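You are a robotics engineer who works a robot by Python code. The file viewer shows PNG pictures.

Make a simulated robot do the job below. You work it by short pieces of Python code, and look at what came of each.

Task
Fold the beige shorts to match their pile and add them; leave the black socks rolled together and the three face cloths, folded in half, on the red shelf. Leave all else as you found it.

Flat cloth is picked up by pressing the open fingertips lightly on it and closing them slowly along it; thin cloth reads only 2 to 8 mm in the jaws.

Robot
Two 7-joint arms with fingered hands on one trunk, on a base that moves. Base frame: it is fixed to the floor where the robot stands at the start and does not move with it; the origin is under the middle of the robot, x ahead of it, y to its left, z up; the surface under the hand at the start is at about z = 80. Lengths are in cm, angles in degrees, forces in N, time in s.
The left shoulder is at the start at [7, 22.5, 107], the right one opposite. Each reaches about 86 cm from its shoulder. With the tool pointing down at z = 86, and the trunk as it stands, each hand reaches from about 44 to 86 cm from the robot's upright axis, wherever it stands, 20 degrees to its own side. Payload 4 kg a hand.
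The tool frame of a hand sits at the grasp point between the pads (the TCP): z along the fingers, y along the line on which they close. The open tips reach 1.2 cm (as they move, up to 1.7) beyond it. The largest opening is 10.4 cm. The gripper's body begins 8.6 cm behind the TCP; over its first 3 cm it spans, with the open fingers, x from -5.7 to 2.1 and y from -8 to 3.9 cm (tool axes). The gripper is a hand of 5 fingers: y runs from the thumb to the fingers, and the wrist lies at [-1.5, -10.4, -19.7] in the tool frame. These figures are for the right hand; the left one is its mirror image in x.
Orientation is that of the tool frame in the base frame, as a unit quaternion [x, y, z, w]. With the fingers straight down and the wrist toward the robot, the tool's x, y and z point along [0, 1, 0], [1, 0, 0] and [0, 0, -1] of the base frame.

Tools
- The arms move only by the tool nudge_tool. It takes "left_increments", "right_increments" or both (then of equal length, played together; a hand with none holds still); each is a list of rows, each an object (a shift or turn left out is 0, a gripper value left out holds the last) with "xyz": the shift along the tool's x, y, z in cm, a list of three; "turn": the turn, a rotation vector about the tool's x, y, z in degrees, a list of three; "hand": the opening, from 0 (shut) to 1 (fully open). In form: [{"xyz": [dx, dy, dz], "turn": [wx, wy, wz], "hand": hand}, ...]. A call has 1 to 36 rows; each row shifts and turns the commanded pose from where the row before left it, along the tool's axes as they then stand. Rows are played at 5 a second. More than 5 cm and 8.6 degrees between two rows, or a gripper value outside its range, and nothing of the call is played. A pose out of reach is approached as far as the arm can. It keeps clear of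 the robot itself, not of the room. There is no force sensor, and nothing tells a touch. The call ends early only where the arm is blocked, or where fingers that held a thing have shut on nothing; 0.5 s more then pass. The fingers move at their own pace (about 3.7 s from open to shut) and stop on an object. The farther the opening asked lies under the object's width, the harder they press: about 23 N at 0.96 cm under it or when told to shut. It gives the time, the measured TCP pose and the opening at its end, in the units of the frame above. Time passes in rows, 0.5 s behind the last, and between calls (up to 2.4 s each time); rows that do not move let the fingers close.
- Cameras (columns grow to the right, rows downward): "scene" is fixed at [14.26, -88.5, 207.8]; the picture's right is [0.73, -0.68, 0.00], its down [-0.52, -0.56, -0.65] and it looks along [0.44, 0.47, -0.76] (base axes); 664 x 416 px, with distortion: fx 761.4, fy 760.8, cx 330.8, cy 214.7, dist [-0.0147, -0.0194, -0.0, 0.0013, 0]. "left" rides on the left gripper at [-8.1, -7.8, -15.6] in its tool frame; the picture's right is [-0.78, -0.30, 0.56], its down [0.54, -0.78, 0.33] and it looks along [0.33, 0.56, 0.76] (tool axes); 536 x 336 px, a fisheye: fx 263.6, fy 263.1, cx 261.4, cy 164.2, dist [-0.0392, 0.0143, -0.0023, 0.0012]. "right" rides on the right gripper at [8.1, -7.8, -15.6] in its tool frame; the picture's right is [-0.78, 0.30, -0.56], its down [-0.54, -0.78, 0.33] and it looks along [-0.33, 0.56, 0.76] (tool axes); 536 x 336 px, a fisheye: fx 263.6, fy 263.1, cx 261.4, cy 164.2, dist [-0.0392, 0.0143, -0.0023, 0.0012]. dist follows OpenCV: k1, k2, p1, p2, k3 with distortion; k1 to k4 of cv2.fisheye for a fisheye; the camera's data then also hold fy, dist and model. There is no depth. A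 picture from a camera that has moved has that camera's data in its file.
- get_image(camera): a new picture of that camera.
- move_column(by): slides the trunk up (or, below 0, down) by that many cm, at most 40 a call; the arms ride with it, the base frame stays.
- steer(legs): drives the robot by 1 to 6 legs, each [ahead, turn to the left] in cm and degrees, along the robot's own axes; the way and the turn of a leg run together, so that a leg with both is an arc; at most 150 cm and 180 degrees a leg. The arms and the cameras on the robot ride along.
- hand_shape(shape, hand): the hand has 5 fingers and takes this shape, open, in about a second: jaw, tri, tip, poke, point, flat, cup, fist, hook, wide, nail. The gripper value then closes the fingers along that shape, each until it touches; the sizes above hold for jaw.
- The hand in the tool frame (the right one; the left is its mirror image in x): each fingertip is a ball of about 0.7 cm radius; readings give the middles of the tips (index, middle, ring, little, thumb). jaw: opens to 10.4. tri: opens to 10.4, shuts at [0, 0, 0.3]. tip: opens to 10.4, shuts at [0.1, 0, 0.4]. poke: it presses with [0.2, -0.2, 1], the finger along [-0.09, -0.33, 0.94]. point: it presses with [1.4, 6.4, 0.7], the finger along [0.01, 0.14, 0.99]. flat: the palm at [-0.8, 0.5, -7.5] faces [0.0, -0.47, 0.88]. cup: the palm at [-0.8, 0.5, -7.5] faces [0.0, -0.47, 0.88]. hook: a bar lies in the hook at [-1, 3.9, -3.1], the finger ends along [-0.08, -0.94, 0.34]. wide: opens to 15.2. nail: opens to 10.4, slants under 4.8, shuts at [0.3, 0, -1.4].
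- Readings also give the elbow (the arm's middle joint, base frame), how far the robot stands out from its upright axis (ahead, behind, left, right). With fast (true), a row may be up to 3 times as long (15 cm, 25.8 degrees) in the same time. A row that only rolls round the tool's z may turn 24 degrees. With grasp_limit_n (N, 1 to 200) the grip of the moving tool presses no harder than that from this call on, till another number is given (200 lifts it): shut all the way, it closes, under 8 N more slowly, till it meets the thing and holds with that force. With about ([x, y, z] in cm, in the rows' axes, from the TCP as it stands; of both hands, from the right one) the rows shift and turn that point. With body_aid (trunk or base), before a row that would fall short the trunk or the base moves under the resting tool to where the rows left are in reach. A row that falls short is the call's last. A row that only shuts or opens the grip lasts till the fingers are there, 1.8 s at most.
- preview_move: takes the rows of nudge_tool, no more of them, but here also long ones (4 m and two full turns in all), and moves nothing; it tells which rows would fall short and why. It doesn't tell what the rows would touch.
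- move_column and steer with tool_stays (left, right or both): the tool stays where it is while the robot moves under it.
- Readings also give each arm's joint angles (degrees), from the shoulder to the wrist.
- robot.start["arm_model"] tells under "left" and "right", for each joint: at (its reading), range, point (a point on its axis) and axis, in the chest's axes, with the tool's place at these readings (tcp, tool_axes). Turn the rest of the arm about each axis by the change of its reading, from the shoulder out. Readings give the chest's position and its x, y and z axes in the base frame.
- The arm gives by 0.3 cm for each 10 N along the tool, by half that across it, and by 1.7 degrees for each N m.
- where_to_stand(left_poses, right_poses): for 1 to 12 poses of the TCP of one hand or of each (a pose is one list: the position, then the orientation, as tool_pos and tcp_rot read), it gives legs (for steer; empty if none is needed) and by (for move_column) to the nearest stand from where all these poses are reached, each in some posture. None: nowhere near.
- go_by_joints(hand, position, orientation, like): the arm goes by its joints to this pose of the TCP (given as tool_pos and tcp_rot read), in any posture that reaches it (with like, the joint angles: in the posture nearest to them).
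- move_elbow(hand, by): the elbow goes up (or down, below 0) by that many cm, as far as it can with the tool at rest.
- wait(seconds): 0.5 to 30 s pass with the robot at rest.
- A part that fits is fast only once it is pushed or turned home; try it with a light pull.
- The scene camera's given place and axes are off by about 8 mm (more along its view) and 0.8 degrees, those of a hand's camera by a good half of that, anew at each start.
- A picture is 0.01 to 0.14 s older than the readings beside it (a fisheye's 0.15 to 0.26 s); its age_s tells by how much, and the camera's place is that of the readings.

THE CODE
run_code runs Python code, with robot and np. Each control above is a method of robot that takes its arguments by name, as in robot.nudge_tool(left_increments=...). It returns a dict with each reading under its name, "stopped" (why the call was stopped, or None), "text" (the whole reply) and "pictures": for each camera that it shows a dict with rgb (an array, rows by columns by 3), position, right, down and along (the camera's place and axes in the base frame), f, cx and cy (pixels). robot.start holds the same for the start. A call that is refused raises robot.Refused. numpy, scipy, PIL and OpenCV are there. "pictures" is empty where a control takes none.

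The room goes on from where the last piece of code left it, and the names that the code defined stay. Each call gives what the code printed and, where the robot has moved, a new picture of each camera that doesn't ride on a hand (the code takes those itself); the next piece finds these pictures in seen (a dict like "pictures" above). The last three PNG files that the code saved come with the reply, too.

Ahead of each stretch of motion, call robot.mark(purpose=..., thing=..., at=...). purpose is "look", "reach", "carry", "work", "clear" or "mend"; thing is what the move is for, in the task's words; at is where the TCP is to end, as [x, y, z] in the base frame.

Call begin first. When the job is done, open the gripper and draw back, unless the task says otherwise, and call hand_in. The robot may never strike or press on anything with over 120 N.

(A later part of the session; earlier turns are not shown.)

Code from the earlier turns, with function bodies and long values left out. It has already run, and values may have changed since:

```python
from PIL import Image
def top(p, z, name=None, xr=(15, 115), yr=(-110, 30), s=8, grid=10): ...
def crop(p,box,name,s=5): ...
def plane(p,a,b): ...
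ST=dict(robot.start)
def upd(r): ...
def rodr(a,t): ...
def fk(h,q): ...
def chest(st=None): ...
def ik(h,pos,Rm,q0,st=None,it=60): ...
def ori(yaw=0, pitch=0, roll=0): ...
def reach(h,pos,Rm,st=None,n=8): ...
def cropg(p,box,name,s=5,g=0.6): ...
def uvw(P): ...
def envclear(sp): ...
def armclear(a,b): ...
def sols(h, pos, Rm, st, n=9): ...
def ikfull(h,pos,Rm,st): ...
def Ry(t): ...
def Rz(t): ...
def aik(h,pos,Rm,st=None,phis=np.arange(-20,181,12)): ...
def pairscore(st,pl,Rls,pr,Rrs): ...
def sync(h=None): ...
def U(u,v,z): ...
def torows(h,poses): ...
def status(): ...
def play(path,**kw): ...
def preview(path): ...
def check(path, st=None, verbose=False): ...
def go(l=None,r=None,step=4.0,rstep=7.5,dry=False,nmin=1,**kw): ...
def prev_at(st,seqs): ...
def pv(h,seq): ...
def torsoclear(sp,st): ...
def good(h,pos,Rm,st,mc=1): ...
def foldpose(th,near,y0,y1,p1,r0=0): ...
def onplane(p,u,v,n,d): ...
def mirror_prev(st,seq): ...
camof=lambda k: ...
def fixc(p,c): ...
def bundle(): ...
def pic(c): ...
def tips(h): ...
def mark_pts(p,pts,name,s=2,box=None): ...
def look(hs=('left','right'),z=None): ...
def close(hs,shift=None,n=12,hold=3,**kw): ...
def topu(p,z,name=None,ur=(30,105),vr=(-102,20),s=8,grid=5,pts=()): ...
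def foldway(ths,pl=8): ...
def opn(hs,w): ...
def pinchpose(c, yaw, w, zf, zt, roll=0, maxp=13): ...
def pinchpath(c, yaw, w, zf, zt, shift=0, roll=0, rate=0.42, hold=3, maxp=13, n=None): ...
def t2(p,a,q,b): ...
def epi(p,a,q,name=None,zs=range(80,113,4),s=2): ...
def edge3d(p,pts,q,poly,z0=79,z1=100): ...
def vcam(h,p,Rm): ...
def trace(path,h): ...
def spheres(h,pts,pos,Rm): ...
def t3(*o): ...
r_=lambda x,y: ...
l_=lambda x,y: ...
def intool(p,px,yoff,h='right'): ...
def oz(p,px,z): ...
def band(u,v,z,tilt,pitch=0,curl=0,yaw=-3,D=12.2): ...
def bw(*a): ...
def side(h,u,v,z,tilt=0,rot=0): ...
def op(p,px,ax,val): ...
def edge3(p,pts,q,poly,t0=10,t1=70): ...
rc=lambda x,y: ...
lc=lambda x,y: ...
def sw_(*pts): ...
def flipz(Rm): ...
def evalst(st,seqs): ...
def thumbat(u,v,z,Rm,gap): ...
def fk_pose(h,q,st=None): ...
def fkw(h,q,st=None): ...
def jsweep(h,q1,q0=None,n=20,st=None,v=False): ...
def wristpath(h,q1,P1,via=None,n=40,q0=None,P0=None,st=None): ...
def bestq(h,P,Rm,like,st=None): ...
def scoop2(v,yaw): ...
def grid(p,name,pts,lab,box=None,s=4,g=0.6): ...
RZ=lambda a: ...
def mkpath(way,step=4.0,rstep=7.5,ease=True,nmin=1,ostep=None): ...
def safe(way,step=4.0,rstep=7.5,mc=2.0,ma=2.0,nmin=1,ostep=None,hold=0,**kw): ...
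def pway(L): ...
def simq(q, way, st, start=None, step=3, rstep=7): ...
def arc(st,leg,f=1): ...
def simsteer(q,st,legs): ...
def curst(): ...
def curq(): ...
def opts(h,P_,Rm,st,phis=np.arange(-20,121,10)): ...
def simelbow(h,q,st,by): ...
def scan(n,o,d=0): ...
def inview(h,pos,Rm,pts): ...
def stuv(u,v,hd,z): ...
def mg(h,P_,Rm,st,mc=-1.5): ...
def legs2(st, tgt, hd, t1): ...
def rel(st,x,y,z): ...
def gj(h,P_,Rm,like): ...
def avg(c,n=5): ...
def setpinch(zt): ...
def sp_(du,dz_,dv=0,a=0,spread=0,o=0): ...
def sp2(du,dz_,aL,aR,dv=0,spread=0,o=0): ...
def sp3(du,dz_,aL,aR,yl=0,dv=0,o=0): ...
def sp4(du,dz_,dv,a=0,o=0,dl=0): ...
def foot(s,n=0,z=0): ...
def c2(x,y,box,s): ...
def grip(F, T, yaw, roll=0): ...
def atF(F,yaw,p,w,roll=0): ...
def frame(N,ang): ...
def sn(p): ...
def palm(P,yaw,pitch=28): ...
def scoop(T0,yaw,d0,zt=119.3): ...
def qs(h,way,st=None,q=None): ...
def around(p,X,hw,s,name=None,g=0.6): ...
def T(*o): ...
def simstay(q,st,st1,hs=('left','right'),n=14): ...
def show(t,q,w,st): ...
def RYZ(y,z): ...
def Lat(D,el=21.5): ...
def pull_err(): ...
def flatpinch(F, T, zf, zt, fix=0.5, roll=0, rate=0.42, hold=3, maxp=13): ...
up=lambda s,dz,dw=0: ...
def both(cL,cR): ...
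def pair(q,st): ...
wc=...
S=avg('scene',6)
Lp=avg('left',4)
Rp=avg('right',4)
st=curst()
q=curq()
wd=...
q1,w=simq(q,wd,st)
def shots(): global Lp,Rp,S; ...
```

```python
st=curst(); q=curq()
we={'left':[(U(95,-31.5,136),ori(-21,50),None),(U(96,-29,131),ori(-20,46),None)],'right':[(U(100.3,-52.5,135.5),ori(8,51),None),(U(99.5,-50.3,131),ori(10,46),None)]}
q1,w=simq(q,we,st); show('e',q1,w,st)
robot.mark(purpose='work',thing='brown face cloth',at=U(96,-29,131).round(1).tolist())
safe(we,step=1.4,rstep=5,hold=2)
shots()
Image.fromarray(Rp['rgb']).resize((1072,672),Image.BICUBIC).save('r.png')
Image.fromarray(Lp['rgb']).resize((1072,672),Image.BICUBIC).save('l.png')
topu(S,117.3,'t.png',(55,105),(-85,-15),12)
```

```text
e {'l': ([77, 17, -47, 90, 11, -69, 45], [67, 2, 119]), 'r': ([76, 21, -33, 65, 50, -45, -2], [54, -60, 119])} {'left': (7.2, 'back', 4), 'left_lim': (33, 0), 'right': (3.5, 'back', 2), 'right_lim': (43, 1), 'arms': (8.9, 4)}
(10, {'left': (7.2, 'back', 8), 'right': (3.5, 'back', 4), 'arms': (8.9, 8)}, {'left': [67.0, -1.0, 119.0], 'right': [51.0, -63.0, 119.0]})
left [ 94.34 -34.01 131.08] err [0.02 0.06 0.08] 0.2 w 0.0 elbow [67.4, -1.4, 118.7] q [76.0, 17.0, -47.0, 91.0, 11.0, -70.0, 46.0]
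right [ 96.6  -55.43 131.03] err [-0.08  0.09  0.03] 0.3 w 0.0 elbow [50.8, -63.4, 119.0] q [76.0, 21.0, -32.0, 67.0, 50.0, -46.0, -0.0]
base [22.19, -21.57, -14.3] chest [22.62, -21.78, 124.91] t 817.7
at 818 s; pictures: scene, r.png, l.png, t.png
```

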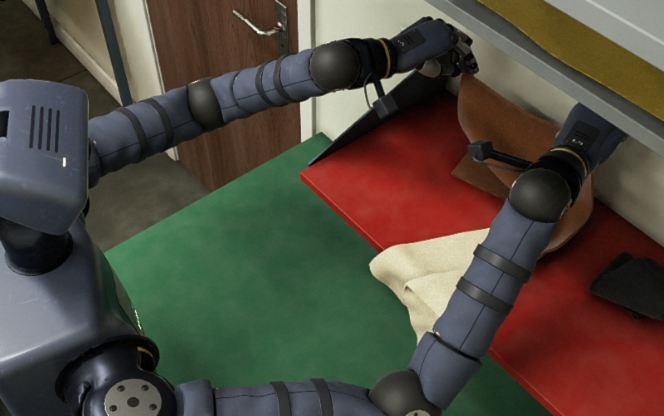

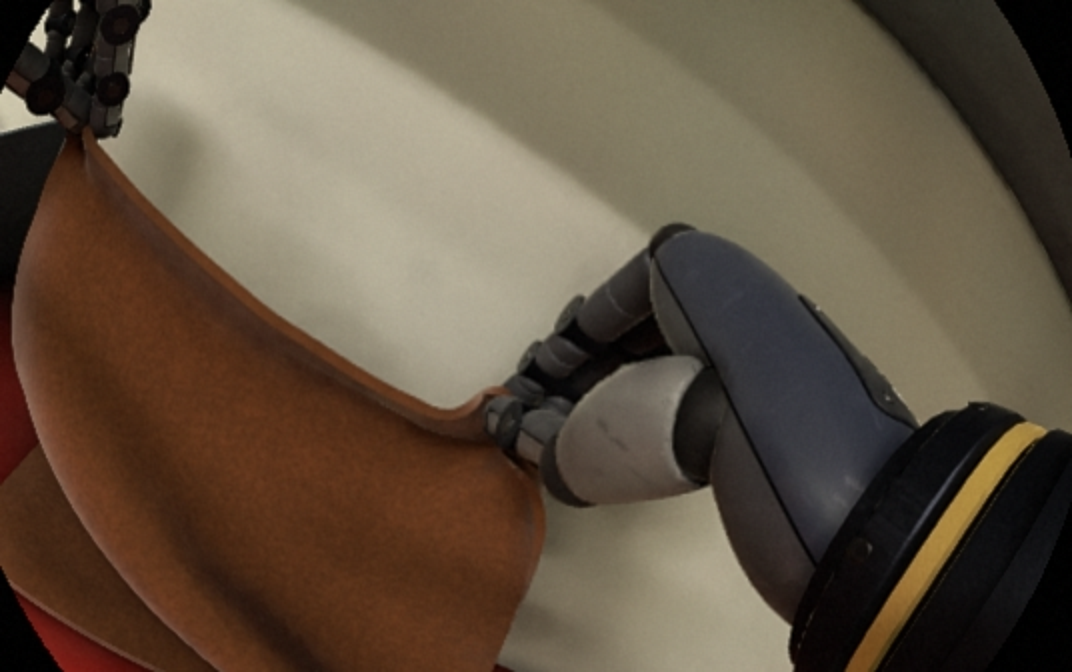

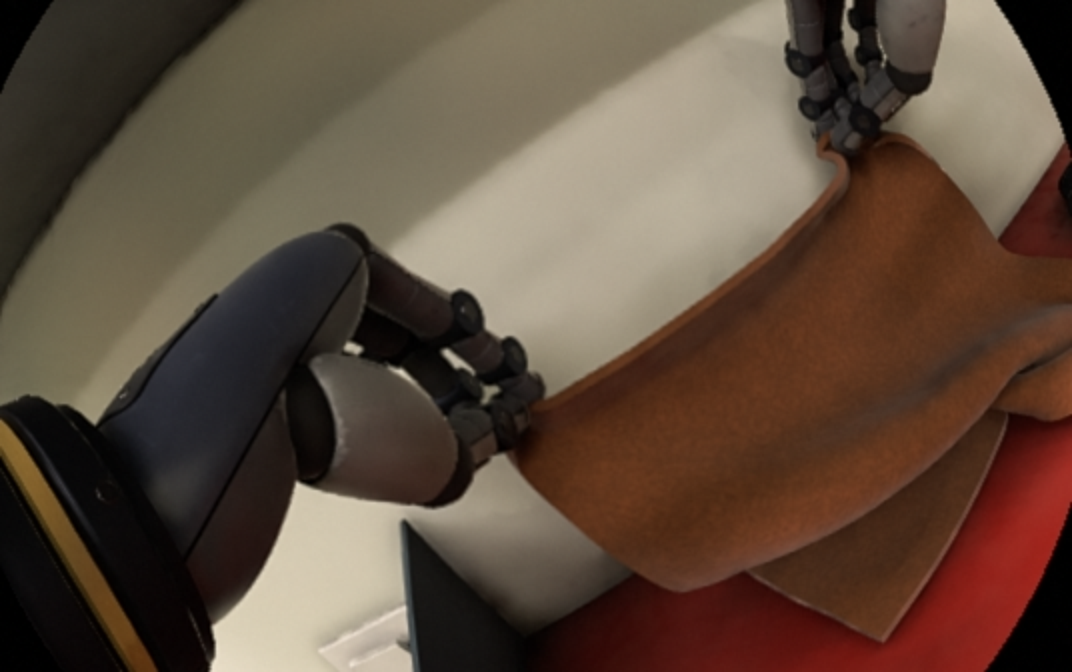

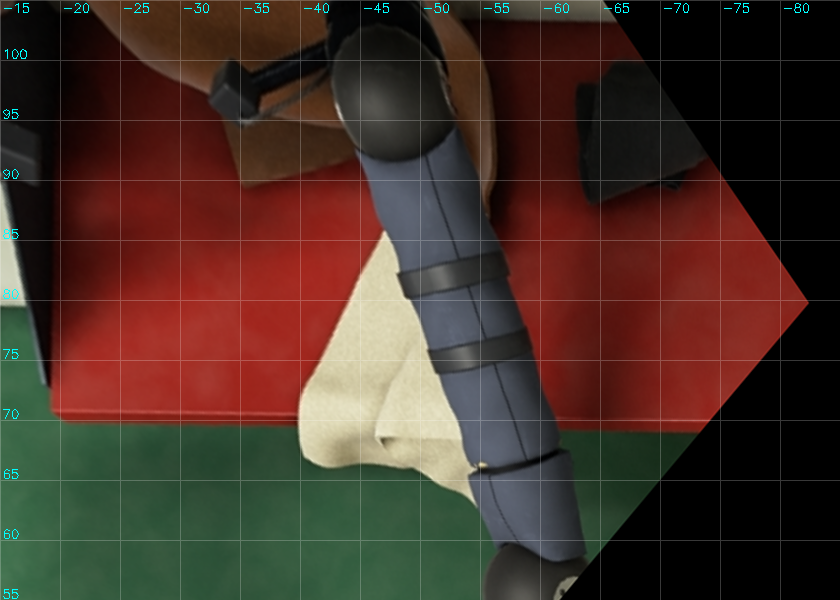

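```python
st=curst(); q=curq()
wf={'left':[(U(99.5,-30.5,134),ori(-16,42),None),(U(101.3,-31,133),ori(-14,38),None)],'right':[(U(100.5,-51.5,133.5),ori(8,43),None),(U(101,-52,132.5),ori(6,40),None)]}
q1,w=simq(q,wf,st); show('f',q1,w,st)
for h in wf:
    P_,Rm,_=wf[h][-1]; t=np.array(ST[h+'_fingertips'])@Rm.T+P_; print(h,[uvw(x).round(1).tolist() for x in t])
print(preview(mkpath(wf,1.4,5))[:200])
```

```text
f {'l': ([88, 6, -48, 64, 14, -69, 42], [67, -4, 125]), 'r': ([84, 18, -34, 54, 49, -50, -1], [55, -59, 123])} {'left': (1.3, 'back', 3), 'left_lim': (29, 3), 'right': (1.9, 'back', 3), 'right_lim': (41, 2), 'arms': (4.5, 3)}
left [[102.2, -32.2, 133.2], [101.8, -30.0, 133.0], [102.0, -28.3, 133.0], [101.5, -26.8, 134.0], [101.4, -31.2, 133.1]]
right [[102.2, -51.6, 132.9], [101.6, -53.1, 132.6], [101.6, -54.6, 132.8], [101.1, -56.2, 133.6], [100.8, -51.4, 132.2]]
every row is in reach
left fingertips at the last pose, as now bent (base frame): [[100.3, -37.5, 133.4], [100.1, -35.3, 133.2], [100.3, -33.6, 133.1], [99.9, -32.0, 134.2], [99.6, -36.5, 133.3]]
righ
at 818 s; pictures: scene
```

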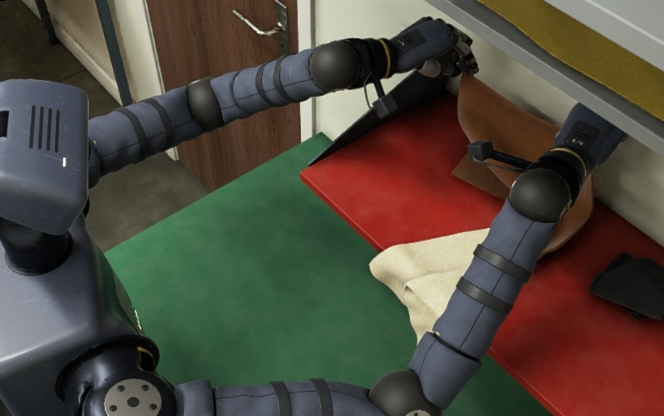

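```python
for px in [(528,636),(630,575),(1000,240),(1062,148)]: print(op(Lp,px,2,116.9))
print(op(Lp,(885,641),2,117.3), op(Rp,(0,585),2,117.3))
```

```text
[103.8 -19.7 116.9]
[103.8 -27.2 116.9]
[102.7 -62.4 116.9]
[102.6 -78.  116.9]
[ 88.9 -35.2 117.3] [ 89.2 -37.8 117.3]
at 818 s; pictures: none, as the robot has not moved
```

```python
wf={'left':[(U(99,-30.5,134),ori(-18,44),None),(U(100.4,-31,134),ori(-17,43),None)],'right':[(U(100,-51.5,133.3),ori(9,45),None),(U(100.3,-52,133.3),ori(8,44),None)]}
robot.mark(purpose='work',thing='brown face cloth',at=U(100.4,-31,134).round(1).tolist())
safe(wf,step=1.4,rstep=5,hold=2)
shots()
Image.fromarray(Rp['rgb']).resize((1072,672),Image.BICUBIC).save('r.png')
Image.fromarray(Lp['rgb']).resize((1072,672),Image.BICUBIC).save('l.png')
topu(S,117.3,'t.png',(55,105),(-85,-15),12)
```

```text
(6, {'left': (2.6, 'back', 5), 'right': (2.9, 'back', 5), 'arms': (6.3, 5)}, {'left': [68.0, -6.0, 123.0], 'right': [52.0, -63.0, 122.0]})
left [ 98.59 -36.21 134.13] err [-0.02  0.09  0.13] 0.2 w 0.0 elbow [67.7, -6.1, 123.2] q [85.0, 9.0, -47.0, 72.0, 12.0, -67.0, 42.0]
right [ 97.34 -57.16 133.43] err [-0.05  0.1   0.13] 0.2 w 0.0 elbow [51.6, -62.9, 121.8] q [81.0, 20.0, -32.0, 60.0, 50.0, -48.0, -2.0]
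base [22.19, -21.57, -14.3] chest [22.61, -21.76, 124.91] t 819.7
at 820 s; pictures: scene, r.png, l.png, t.png
```

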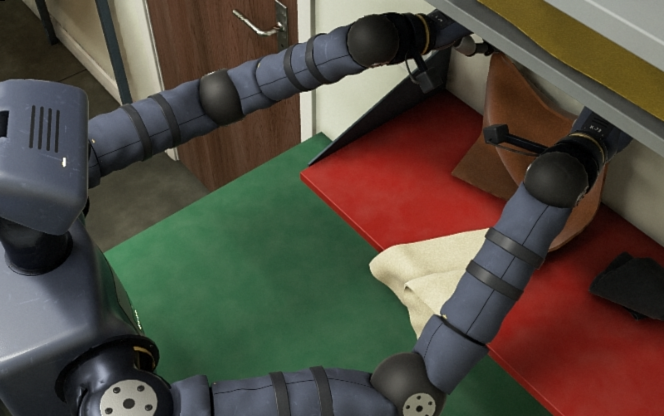

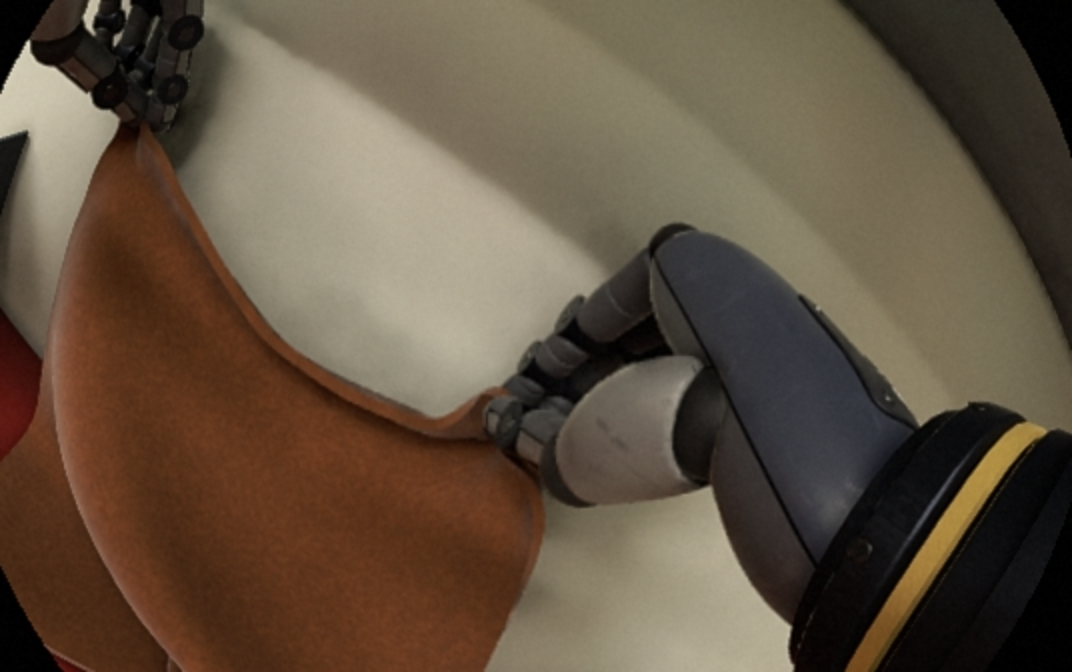

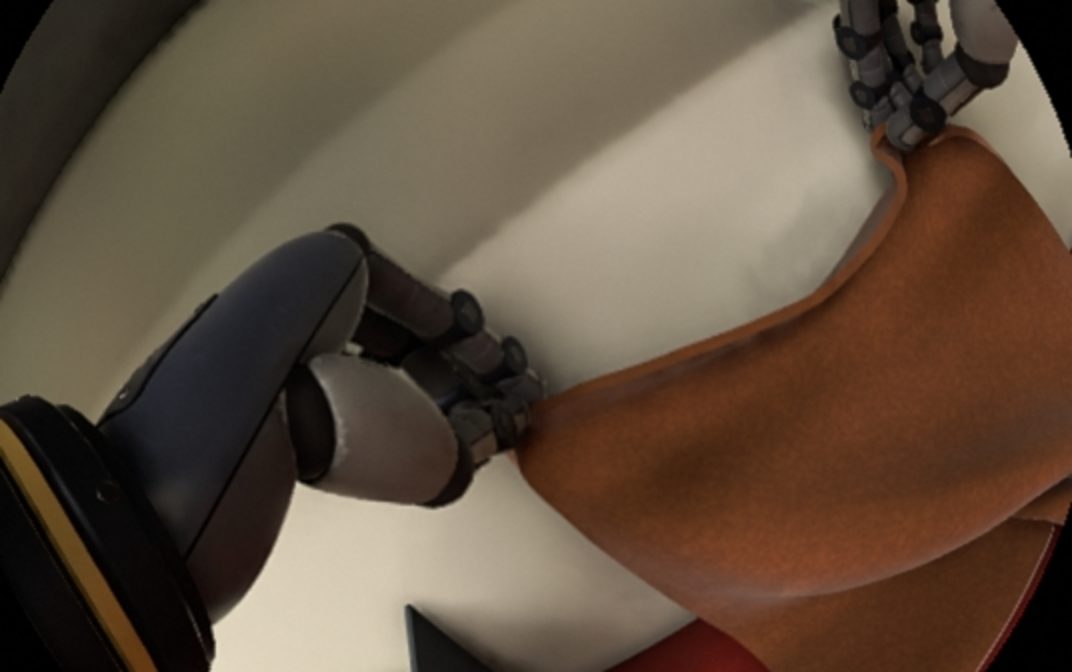

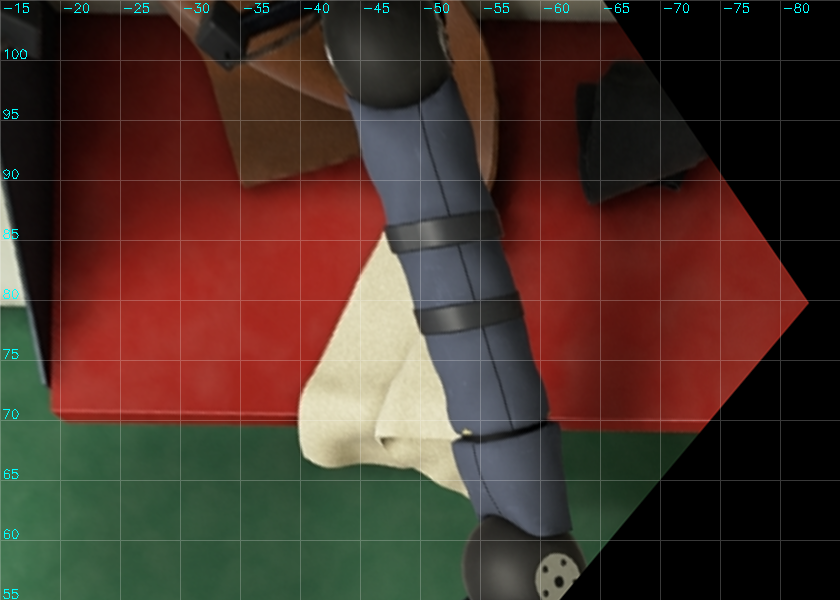

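```python
st=curst(); q=curq()
wg={'left':[(U(96.5,-33,128),ori(-20,41),None),(U(91.3,-36,121),ori(-22,38),None)],'right':[(U(95,-53.5,128.5),ori(8,42),None),(U(88.5,-55,122.5),ori(6,40),None)]}
q1,w=simq(q,wg,st); show('g',q1,w,st)
wh={'left':[(U(85.5,-28.5,118.5),ori(-22,38),None)],'right':[(U(86,-50.3,122),ori(8,40),None)]}
q2,w=simq(q1,wh,st); show('h',q2,w,st)
```

```text
g {'l': ([70, 10, -53, 91, 6, -74, 50], [66, -2, 115]), 'r': ([57, 38, -28, 96, 46, -54, 13], [45, -67, 112])} {'left': (2.0, 'red', 6), 'left_lim': (33, 0), 'right': (4.1, 'back', 0), 'right_lim': (44, 0), 'arms': (5.3, 6)}
h {'l': ([61, 22, -51, 114, 7, -82, 52], [64, 6, 111]), 'r': ([55, 37, -28, 105, 42, -57, 19], [45, -67, 111])} {'left': (1.8, 'red', 4), 'left_lim': (30, 4), 'right': (5.0, 'red', 4), 'right_lim': (39, 4), 'arms': (5.7, 0)}
at 820 s; pictures: none, as the robot has not moved
```

```python
robot.mark(purpose='work',thing='brown face cloth',at=U(91.3,-36,121).round(1).tolist())
safe(wg,step=1.6,rstep=5,hold=2,mc=1.5)
shots()
Image.fromarray(Rp['rgb']).resize((1072,672),Image.BICUBIC).save('r.png')
Image.fromarray(Lp['rgb']).resize((1072,672),Image.BICUBIC).save('l.png')
cropg(S,(380,80,620,300),'s.png',4,0.7)
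```

```text
(12, {'left': (1.9, 'red', 11), 'right': (3.4, 'back', 0), 'arms': (5.3, 11)}, {'left': [66.0, -5.0, 114.0], 'right': [41.0, -70.0, 112.0]})
left [ 89.23 -40.79 121.06] err [-0.03  0.02  0.06] 0.4 w 0.0 elbow [66.1, -5.5, 114.3] q [69.0, 10.0, -53.0, 93.0, 5.0, -76.0, 51.0]
right [ 85.32 -59.59 122.54] err [-0.13  0.04  0.04] 0.1 w 0.0 elbow [41.2, -70.3, 112.1] q [57.0, 39.0, -28.0, 98.0, 46.0, -54.0, 14.0]
base [22.19, -21.57, -14.3] chest [22.62, -21.77, 124.85] t 822.8
at 824 s; pictures: scene, r.png, l.png, s.png
```

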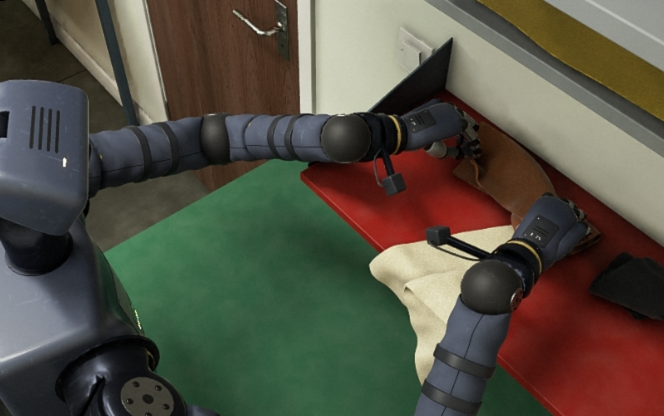

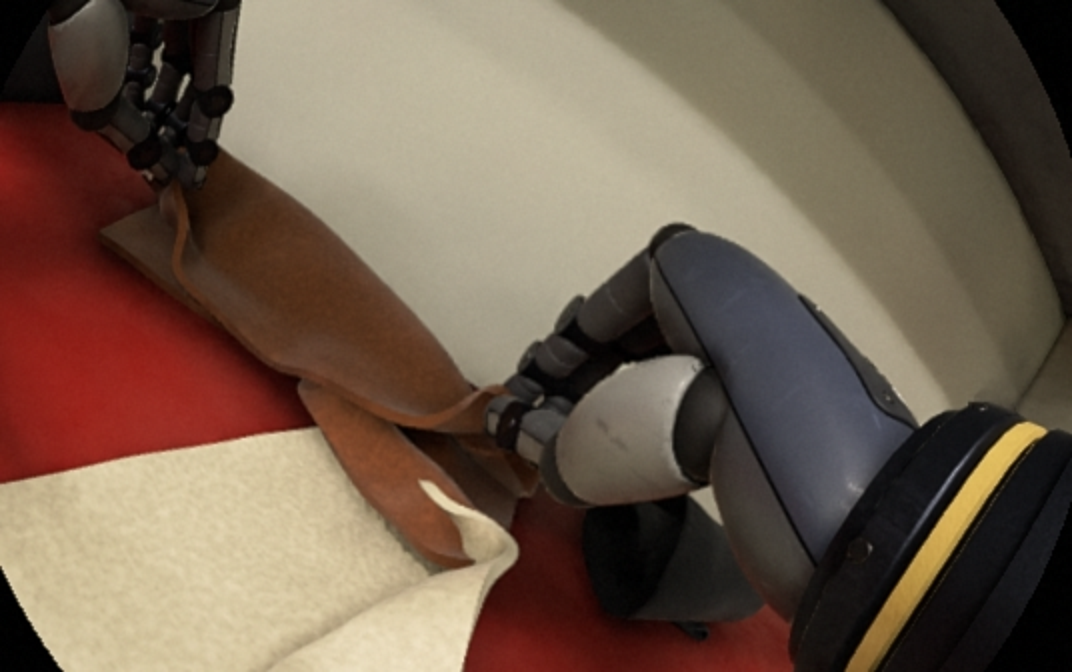

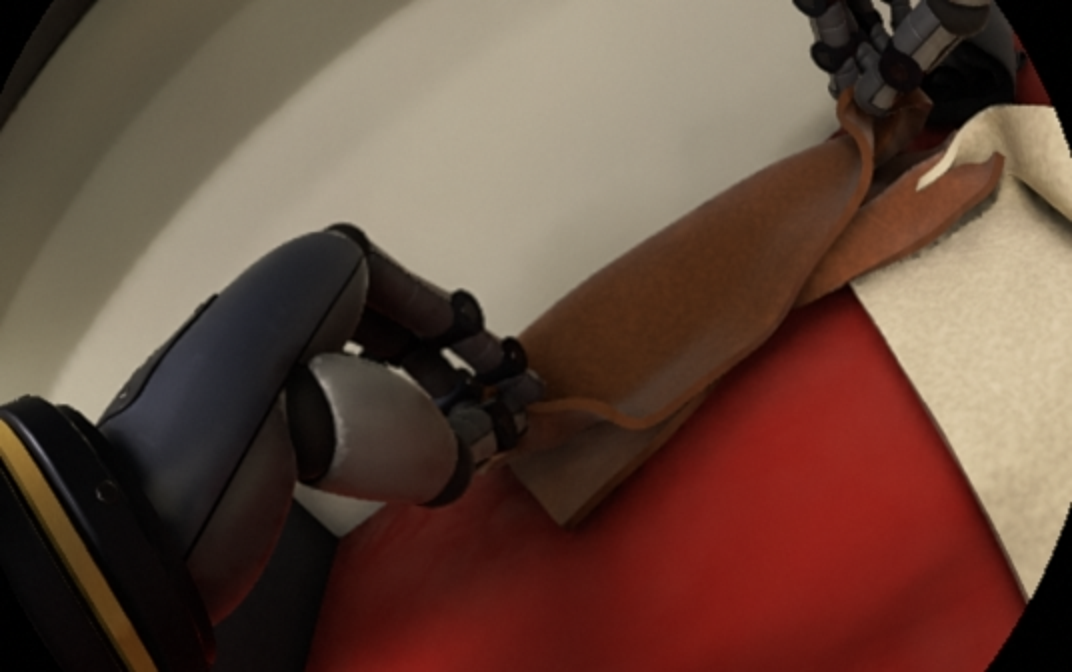

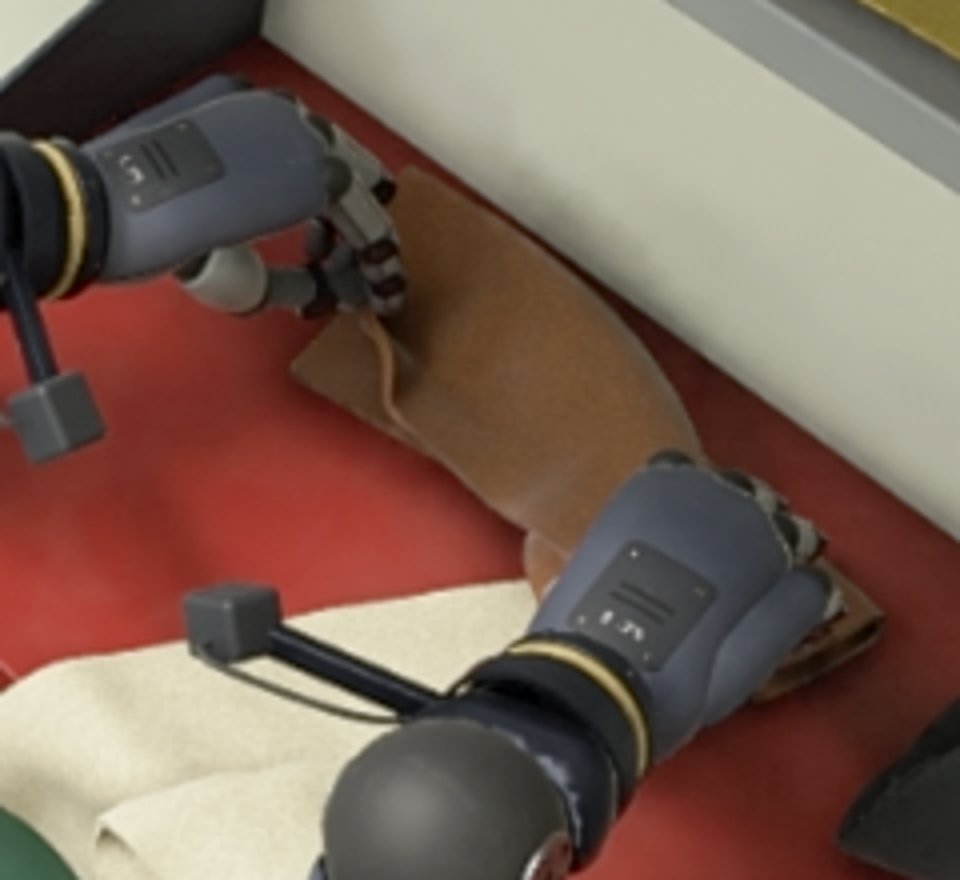

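```python
print('B4',t2(Lp,(566,525),Rp,(100,231)))
print('pierce',t2(Lp,(918,190),Rp,(420,482)))
print('B2',t2(Lp,(1003,157),Rp,(473,563)))
print('pleat',t2(Lp,(800,305),Rp,(300,385)))
print('cream edge under',t2(Lp,(850,285),Rp,(320,428)))
print('thumbL',uvw(tips('left')[4]).round(1),'thumbR',uvw(tips('right')[4]).round(1))
a=topu(Rp,118,None,(70,105),(-70,-25),14); b=topu(Lp,118,None,(70,105),(-70,-25),14)
Image.fromarray(np.hstack([a,b])).save('t.png')
cropg(Rp,(130,150,290,310),'r.png',6,0.6)
```

```text
B4 (array([ 89.3, -35.2, 117.5]), 0.11)
pierce (array([ 87.7, -53.4, 118.6]), 0.07)
B2 (array([ 84.7, -56. , 118.7]), 0.21)
pleat (array([ 90.5, -47.3, 117.2]), 0.12)
cream edge under (array([ 89.2, -49.1, 117. ]), 0.07)
thumbL [ 91.3 -36.2 121.3] thumbR [ 88.2 -54.4 122.3]
at 824 s; pictures: t.png, r.png
```

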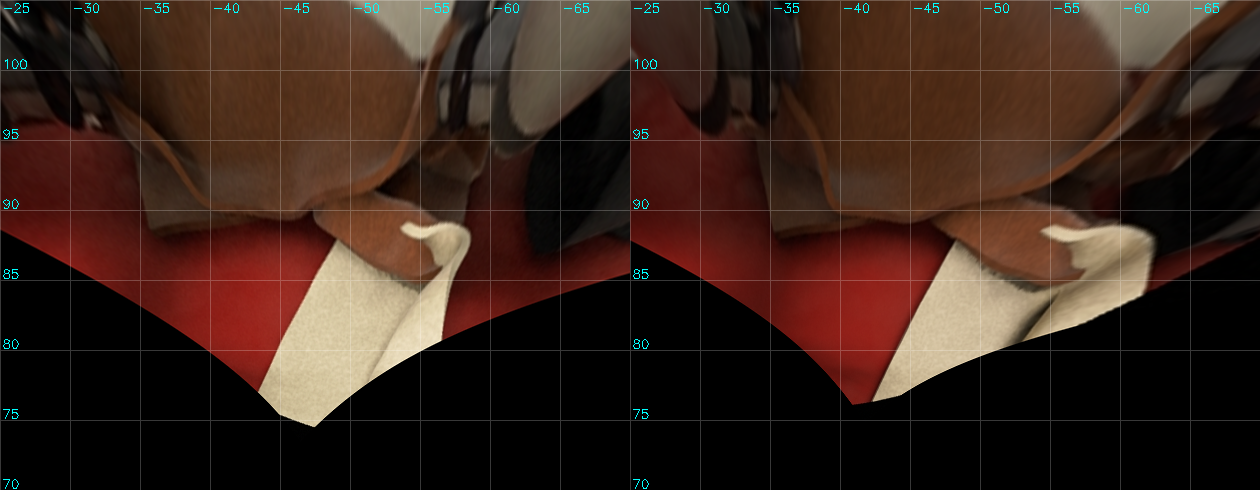

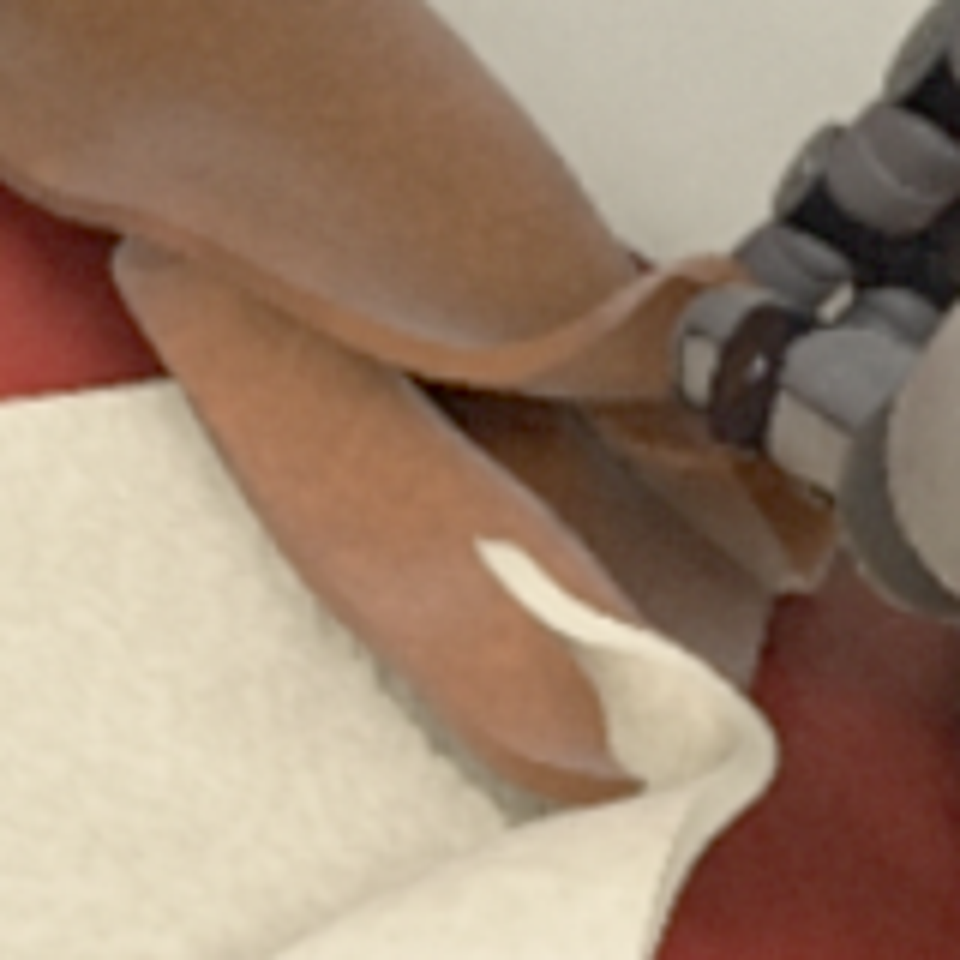

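```python
print([uvw(x).round(2).tolist() for x in tips('left')])
dz=tips('left')[[0,1,4],2].min()-ST['left_tool_pos'][2]; print(dz)
zp=117.85-dz
RL=ori(-22,40)
robot.mark(purpose='work',thing='brown face cloth',at=U(86.3,-29,zp).round(1).tolist())
p1=mkpath({'left':[(U(91.2,-36.2,zp),RL,None)],'right':[(U(89.5,-54.5,124),ori(6,41),None)]},1.0,5)
print(check(p1)); play(p1); status()
print([uvw(x).round(2).tolist() for x in tips('left')])
p2=mkpath({'left':[(U(88.5,-32,zp),RL,None),(U(86.2,-29,zp),RL,None)],'right':[(U(89.5,-52,124.5),ori(7,41),None),(U(89,-49.7,124.5),ori(8,41),None)]},0.9,5)
print(check(p2)); play(p2); status()
shots()
Image.fromarray(Rp['rgb']).resize((1072,672),Image.BICUBIC).save('r.png')
Image.fromarray(Lp['rgb']).resize((1072,672),Image.BICUBIC).save('l.png')
cropg(S,(380,80,620,300),'s.png',4,0.7)
```

```text
[[91.99, -37.29, 121.27], [91.88, -35.04, 121.04], [92.3, -33.38, 121.05], [92.06, -31.82, 122.07], [91.26, -36.21, 121.3]]
-0.024841820868019227
(5, {'left': (-1.1, 'red', 4), 'right': (5.5, 'socks', 0), 'arms': (5.3, 0)}, {'left': [65.0, -5.0, 112.0], 'right': [43.0, -70.0, 113.0]})
left [ 89.12 -40.87 118.25] err [-0.02  0.13  0.38] 0.5 w 0.0 elbow [65.5, -4.5, 112.4] q [66.0, 11.0, -56.0, 94.0, 1.0, -72.0, 54.0]
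right [ 86.34 -59.06 124.07] err [-0.13  0.12  0.07] 0.2 w 0.0 elbow [42.5, -69.7, 112.7] q [60.0, 37.0, -29.0, 95.0, 45.0, -54.0, 14.0]
base [22.19, -21.57, -14.3] chest [22.57, -21.75, 124.84] t 825.4
[[91.87, -37.37, 118.51], [91.78, -35.13, 118.23], [92.19, -33.46, 118.24], [91.92, -31.89, 119.23], [91.15, -36.3, 118.49]]
(11, {'left': (-0.9, 'red', 0), 'right': (6.8, 'socks', 0), 'arms': (6.2, 0)}, {'left': [64.0, 2.0, 111.0], 'right': [44.0, -68.0, 113.0]})
left [ 84.53 -33.62 118.15] err [-0.   -0.07  0.28] 0.5 w 0.0 elbow [64.5, 2.2, 110.6] q [60.0, 22.0, -53.0, 114.0, 4.0, -80.0, 54.0]
right [ 86.1  -54.36 124.55] err [-0.13  0.01  0.05] 0.3 w 0.0 elbow [44.1, -68.3, 112.6] q [61.0, 33.0, -31.0, 99.0, 41.0, -57.0, 18.0]
base [22.19, -21.57, -14.3] chest [22.58, -21.79, 124.94] t 828.1
at 828 s; pictures: scene, r.png, l.png, s.png
```

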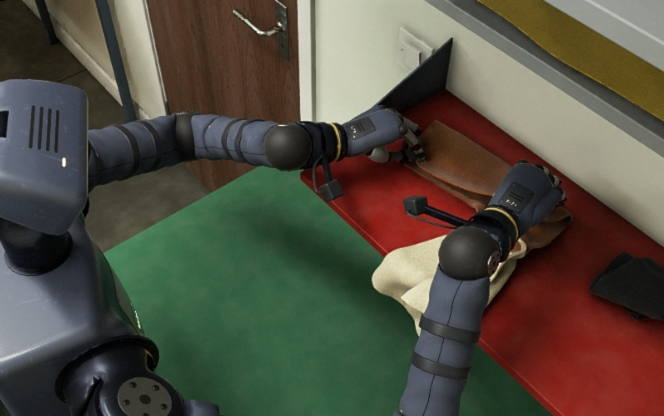

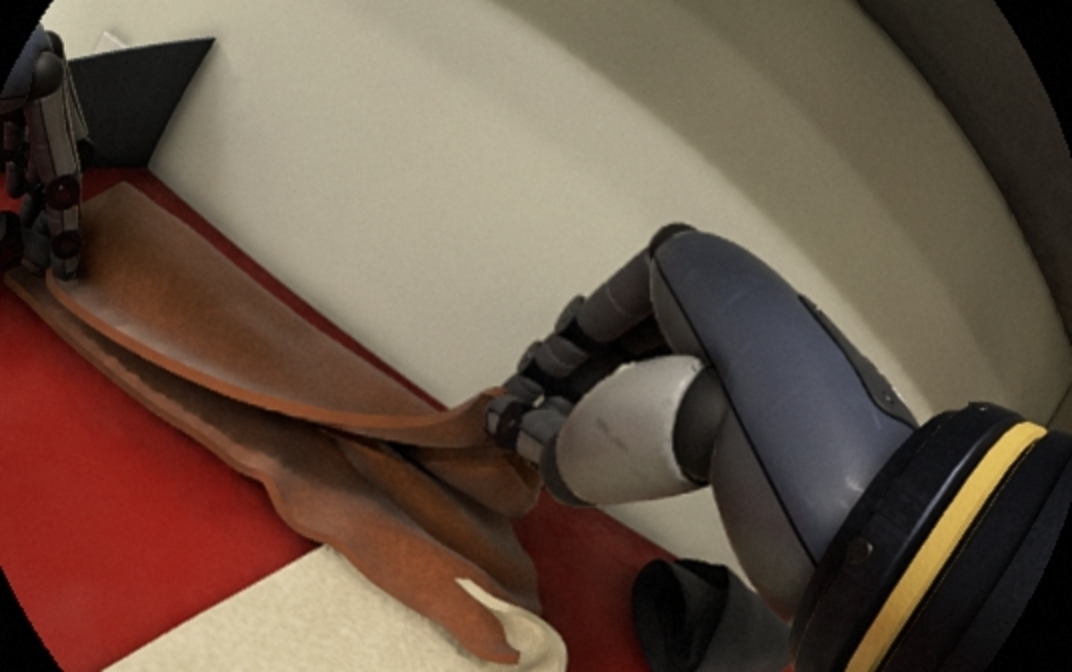

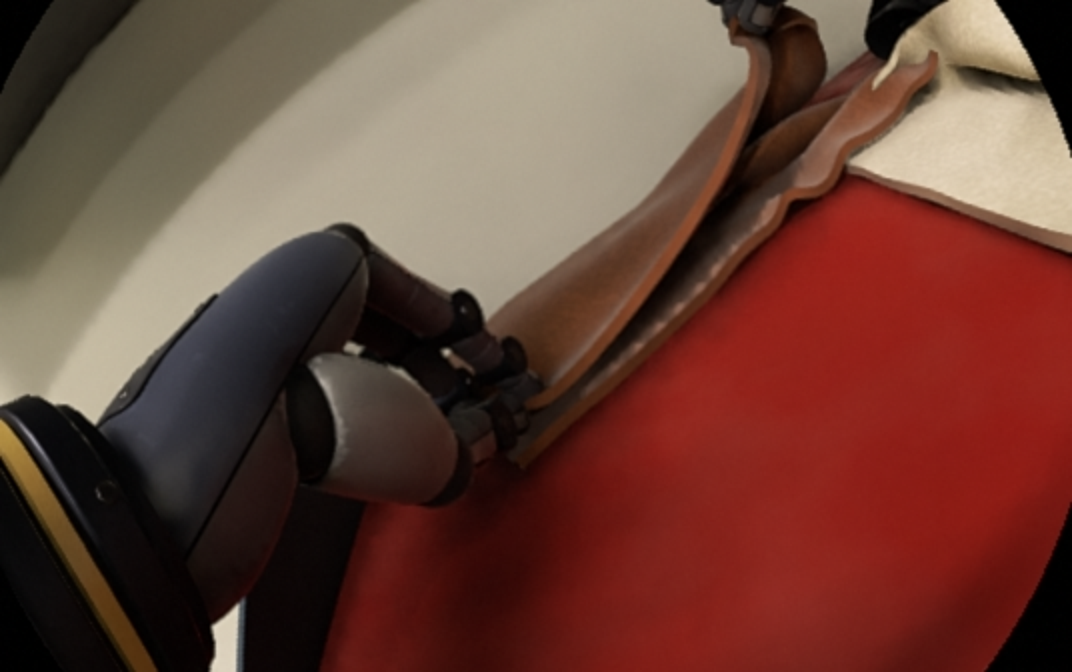

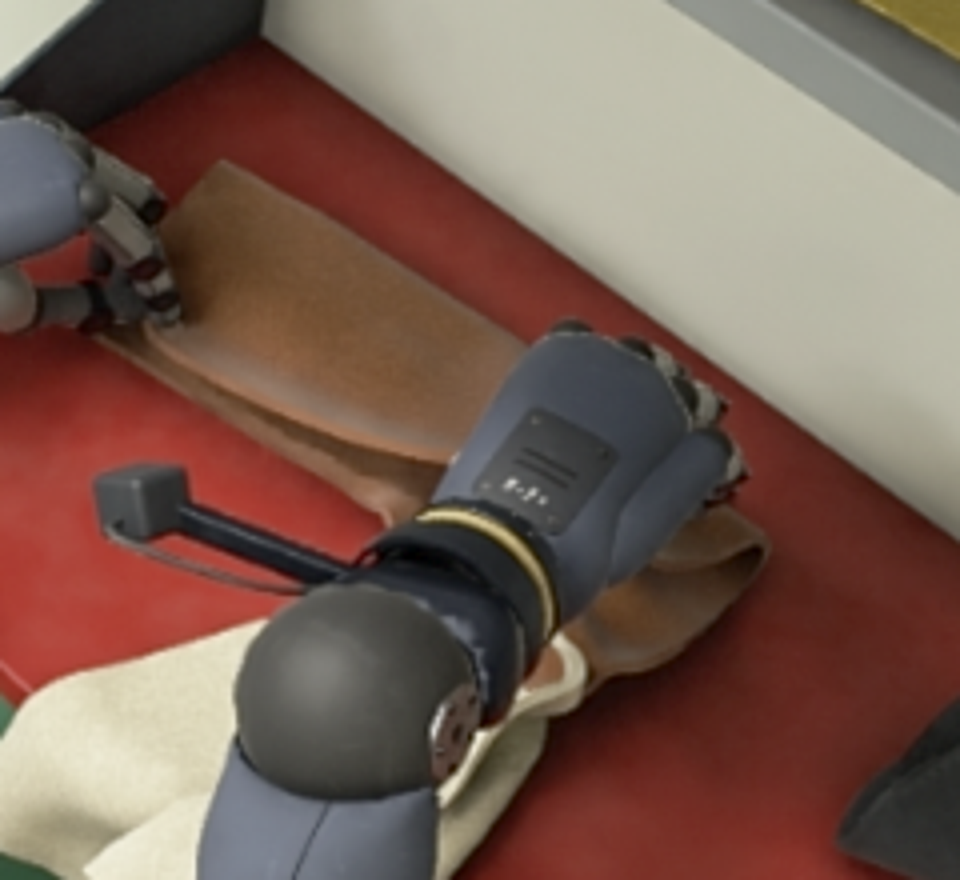

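```python
print('B4',t2(Lp,(524,466),Rp,(5,278)))
print('pierce',t2(Lp,(874,88),Rp,(456,580)))
print('B2',t2(Lp,(935,52),Rp,(518,660)))
print('pleat',t2(Lp,(790,200),Rp,(264,480)))
bx=(380,80,620,300)
print('foldL',T((S,(222,160),bx,4),(Rp,(125/2,182/2),(0,0),1)))
print('foldR',T((S,(768,545),bx,4),(Rp,(528/2,514/2),(0,0),1)))
a=topu(Rp,118,None,(60,105),(-70,-20),12); b=topu(S,118,None,(60,105),(-70,-20),12)
Image.fromarray(np.hstack([a,b])).save('t.png')
cropg(Rp,(130,170,290,330),'r.png',6,0.6)
```

```text
B4 (array([ 84.8, -28.5, 117. ]), 0.07)
pierce (array([ 86.7, -51.4, 118.7]), 0.05)
B2 (array([ 84. , -54.3, 118.8]), 0.06)
pleat (array([ 86.7, -43.2, 117.4]), 0.01)
foldL (array([ 94.6, -25.9, 119.6]), [0.17, 0.17])
foldR (array([ 95.3, -54.7, 118.8]), [0.75, 0.75])
at 828 s; pictures: t.png, r.png
```

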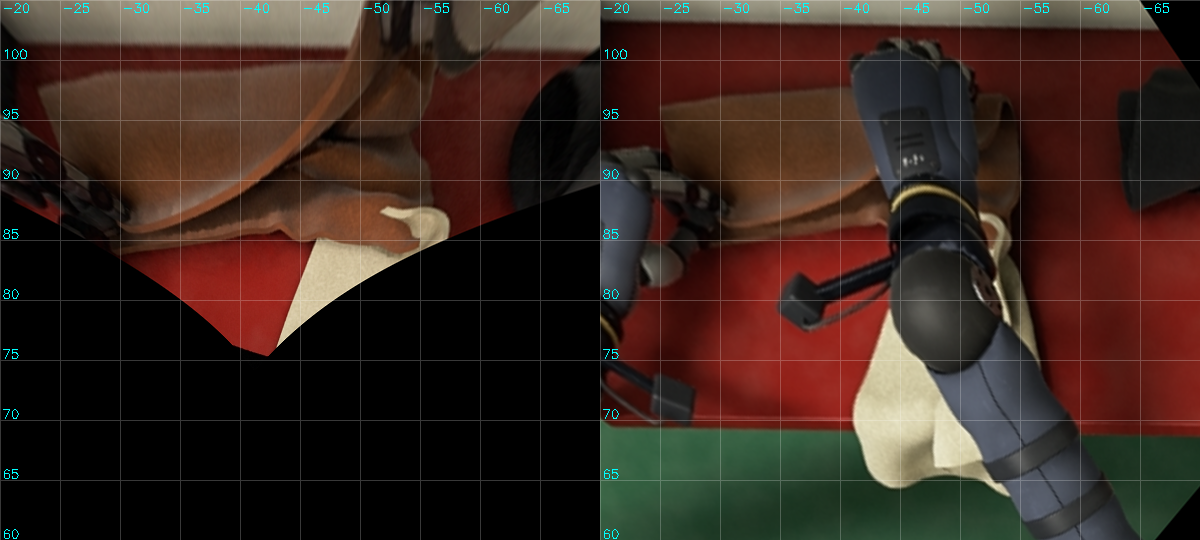

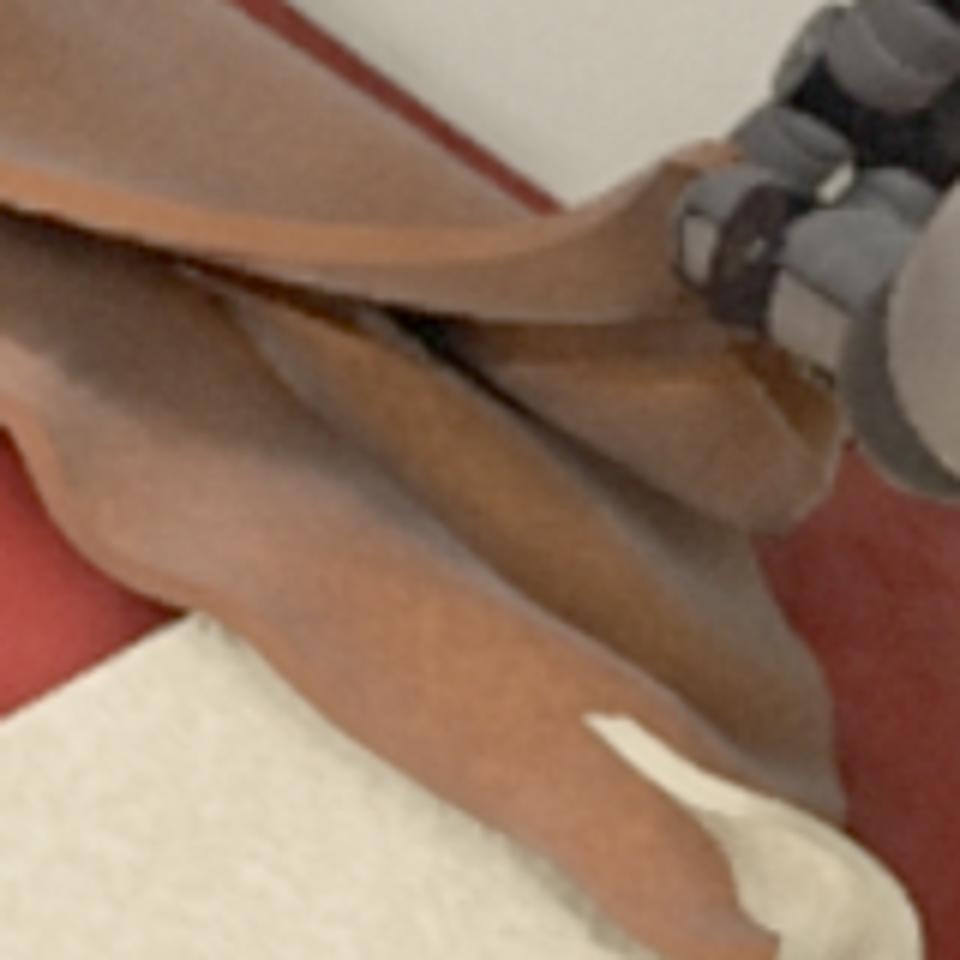

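```python
wi={'left':[(U(87.5,-29,123),ori(-21,42),None),(U(93,-29.2,130.5),ori(-20,46),None),(U(100.2,-29.5,135),ori(-18,48),None),(U(100.3,-29.5,131.5),ori(-18,45),None)],
    'right':[(U(90.5,-50.3,127),ori(8,43),None),(U(94.5,-50.8,131.5),ori(8,46),None),(U(100.2,-51.2,135.5),ori(8,48),None),(U(100.3,-51.2,131.5),ori(8,45),None)]}
robot.mark(purpose='work',thing='brown face cloth',at=U(100.3,-29.5,131.5).round(1).tolist())
safe(wi,step=1.6,rstep=5,hold=2,mc=-1.5)
shots()
Image.fromarray(Rp['rgb']).resize((1072,672),Image.BICUBIC).save('r.png')
Image.fromarray(Lp['rgb']).resize((1072,672),Image.BICUBIC).save('l.png')
topu(S,117.3,'t.png',(55,105),(-85,-15),12)
```

```text
(19, {'left': (1.5, 'red', 0), 'right': (3.0, 'back', 17), 'arms': (7.4, 17)}, {'left': [68.0, -4.0, 121.0], 'right': [51.0, -63.0, 120.0]})
left [ 98.58 -34.76 131.59] err [-0.01  0.03  0.09] 0.2 w 0.0 elbow [67.6, -3.8, 120.4] q [79.0, 13.0, -47.0, 79.0, 10.0, -65.0, 43.0]
right [ 97.32 -56.43 131.55] err [-0.11  0.03  0.05] 0.4 w 0.0 elbow [51.2, -63.1, 119.9] q [78.0, 20.0, -33.0, 64.0, 48.0, -46.0, 0.0]
base [22.19, -21.57, -14.3] chest [22.62, -21.78, 124.99] t 832.4
at 833 s; pictures: scene, r.png, l.png, t.png
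```

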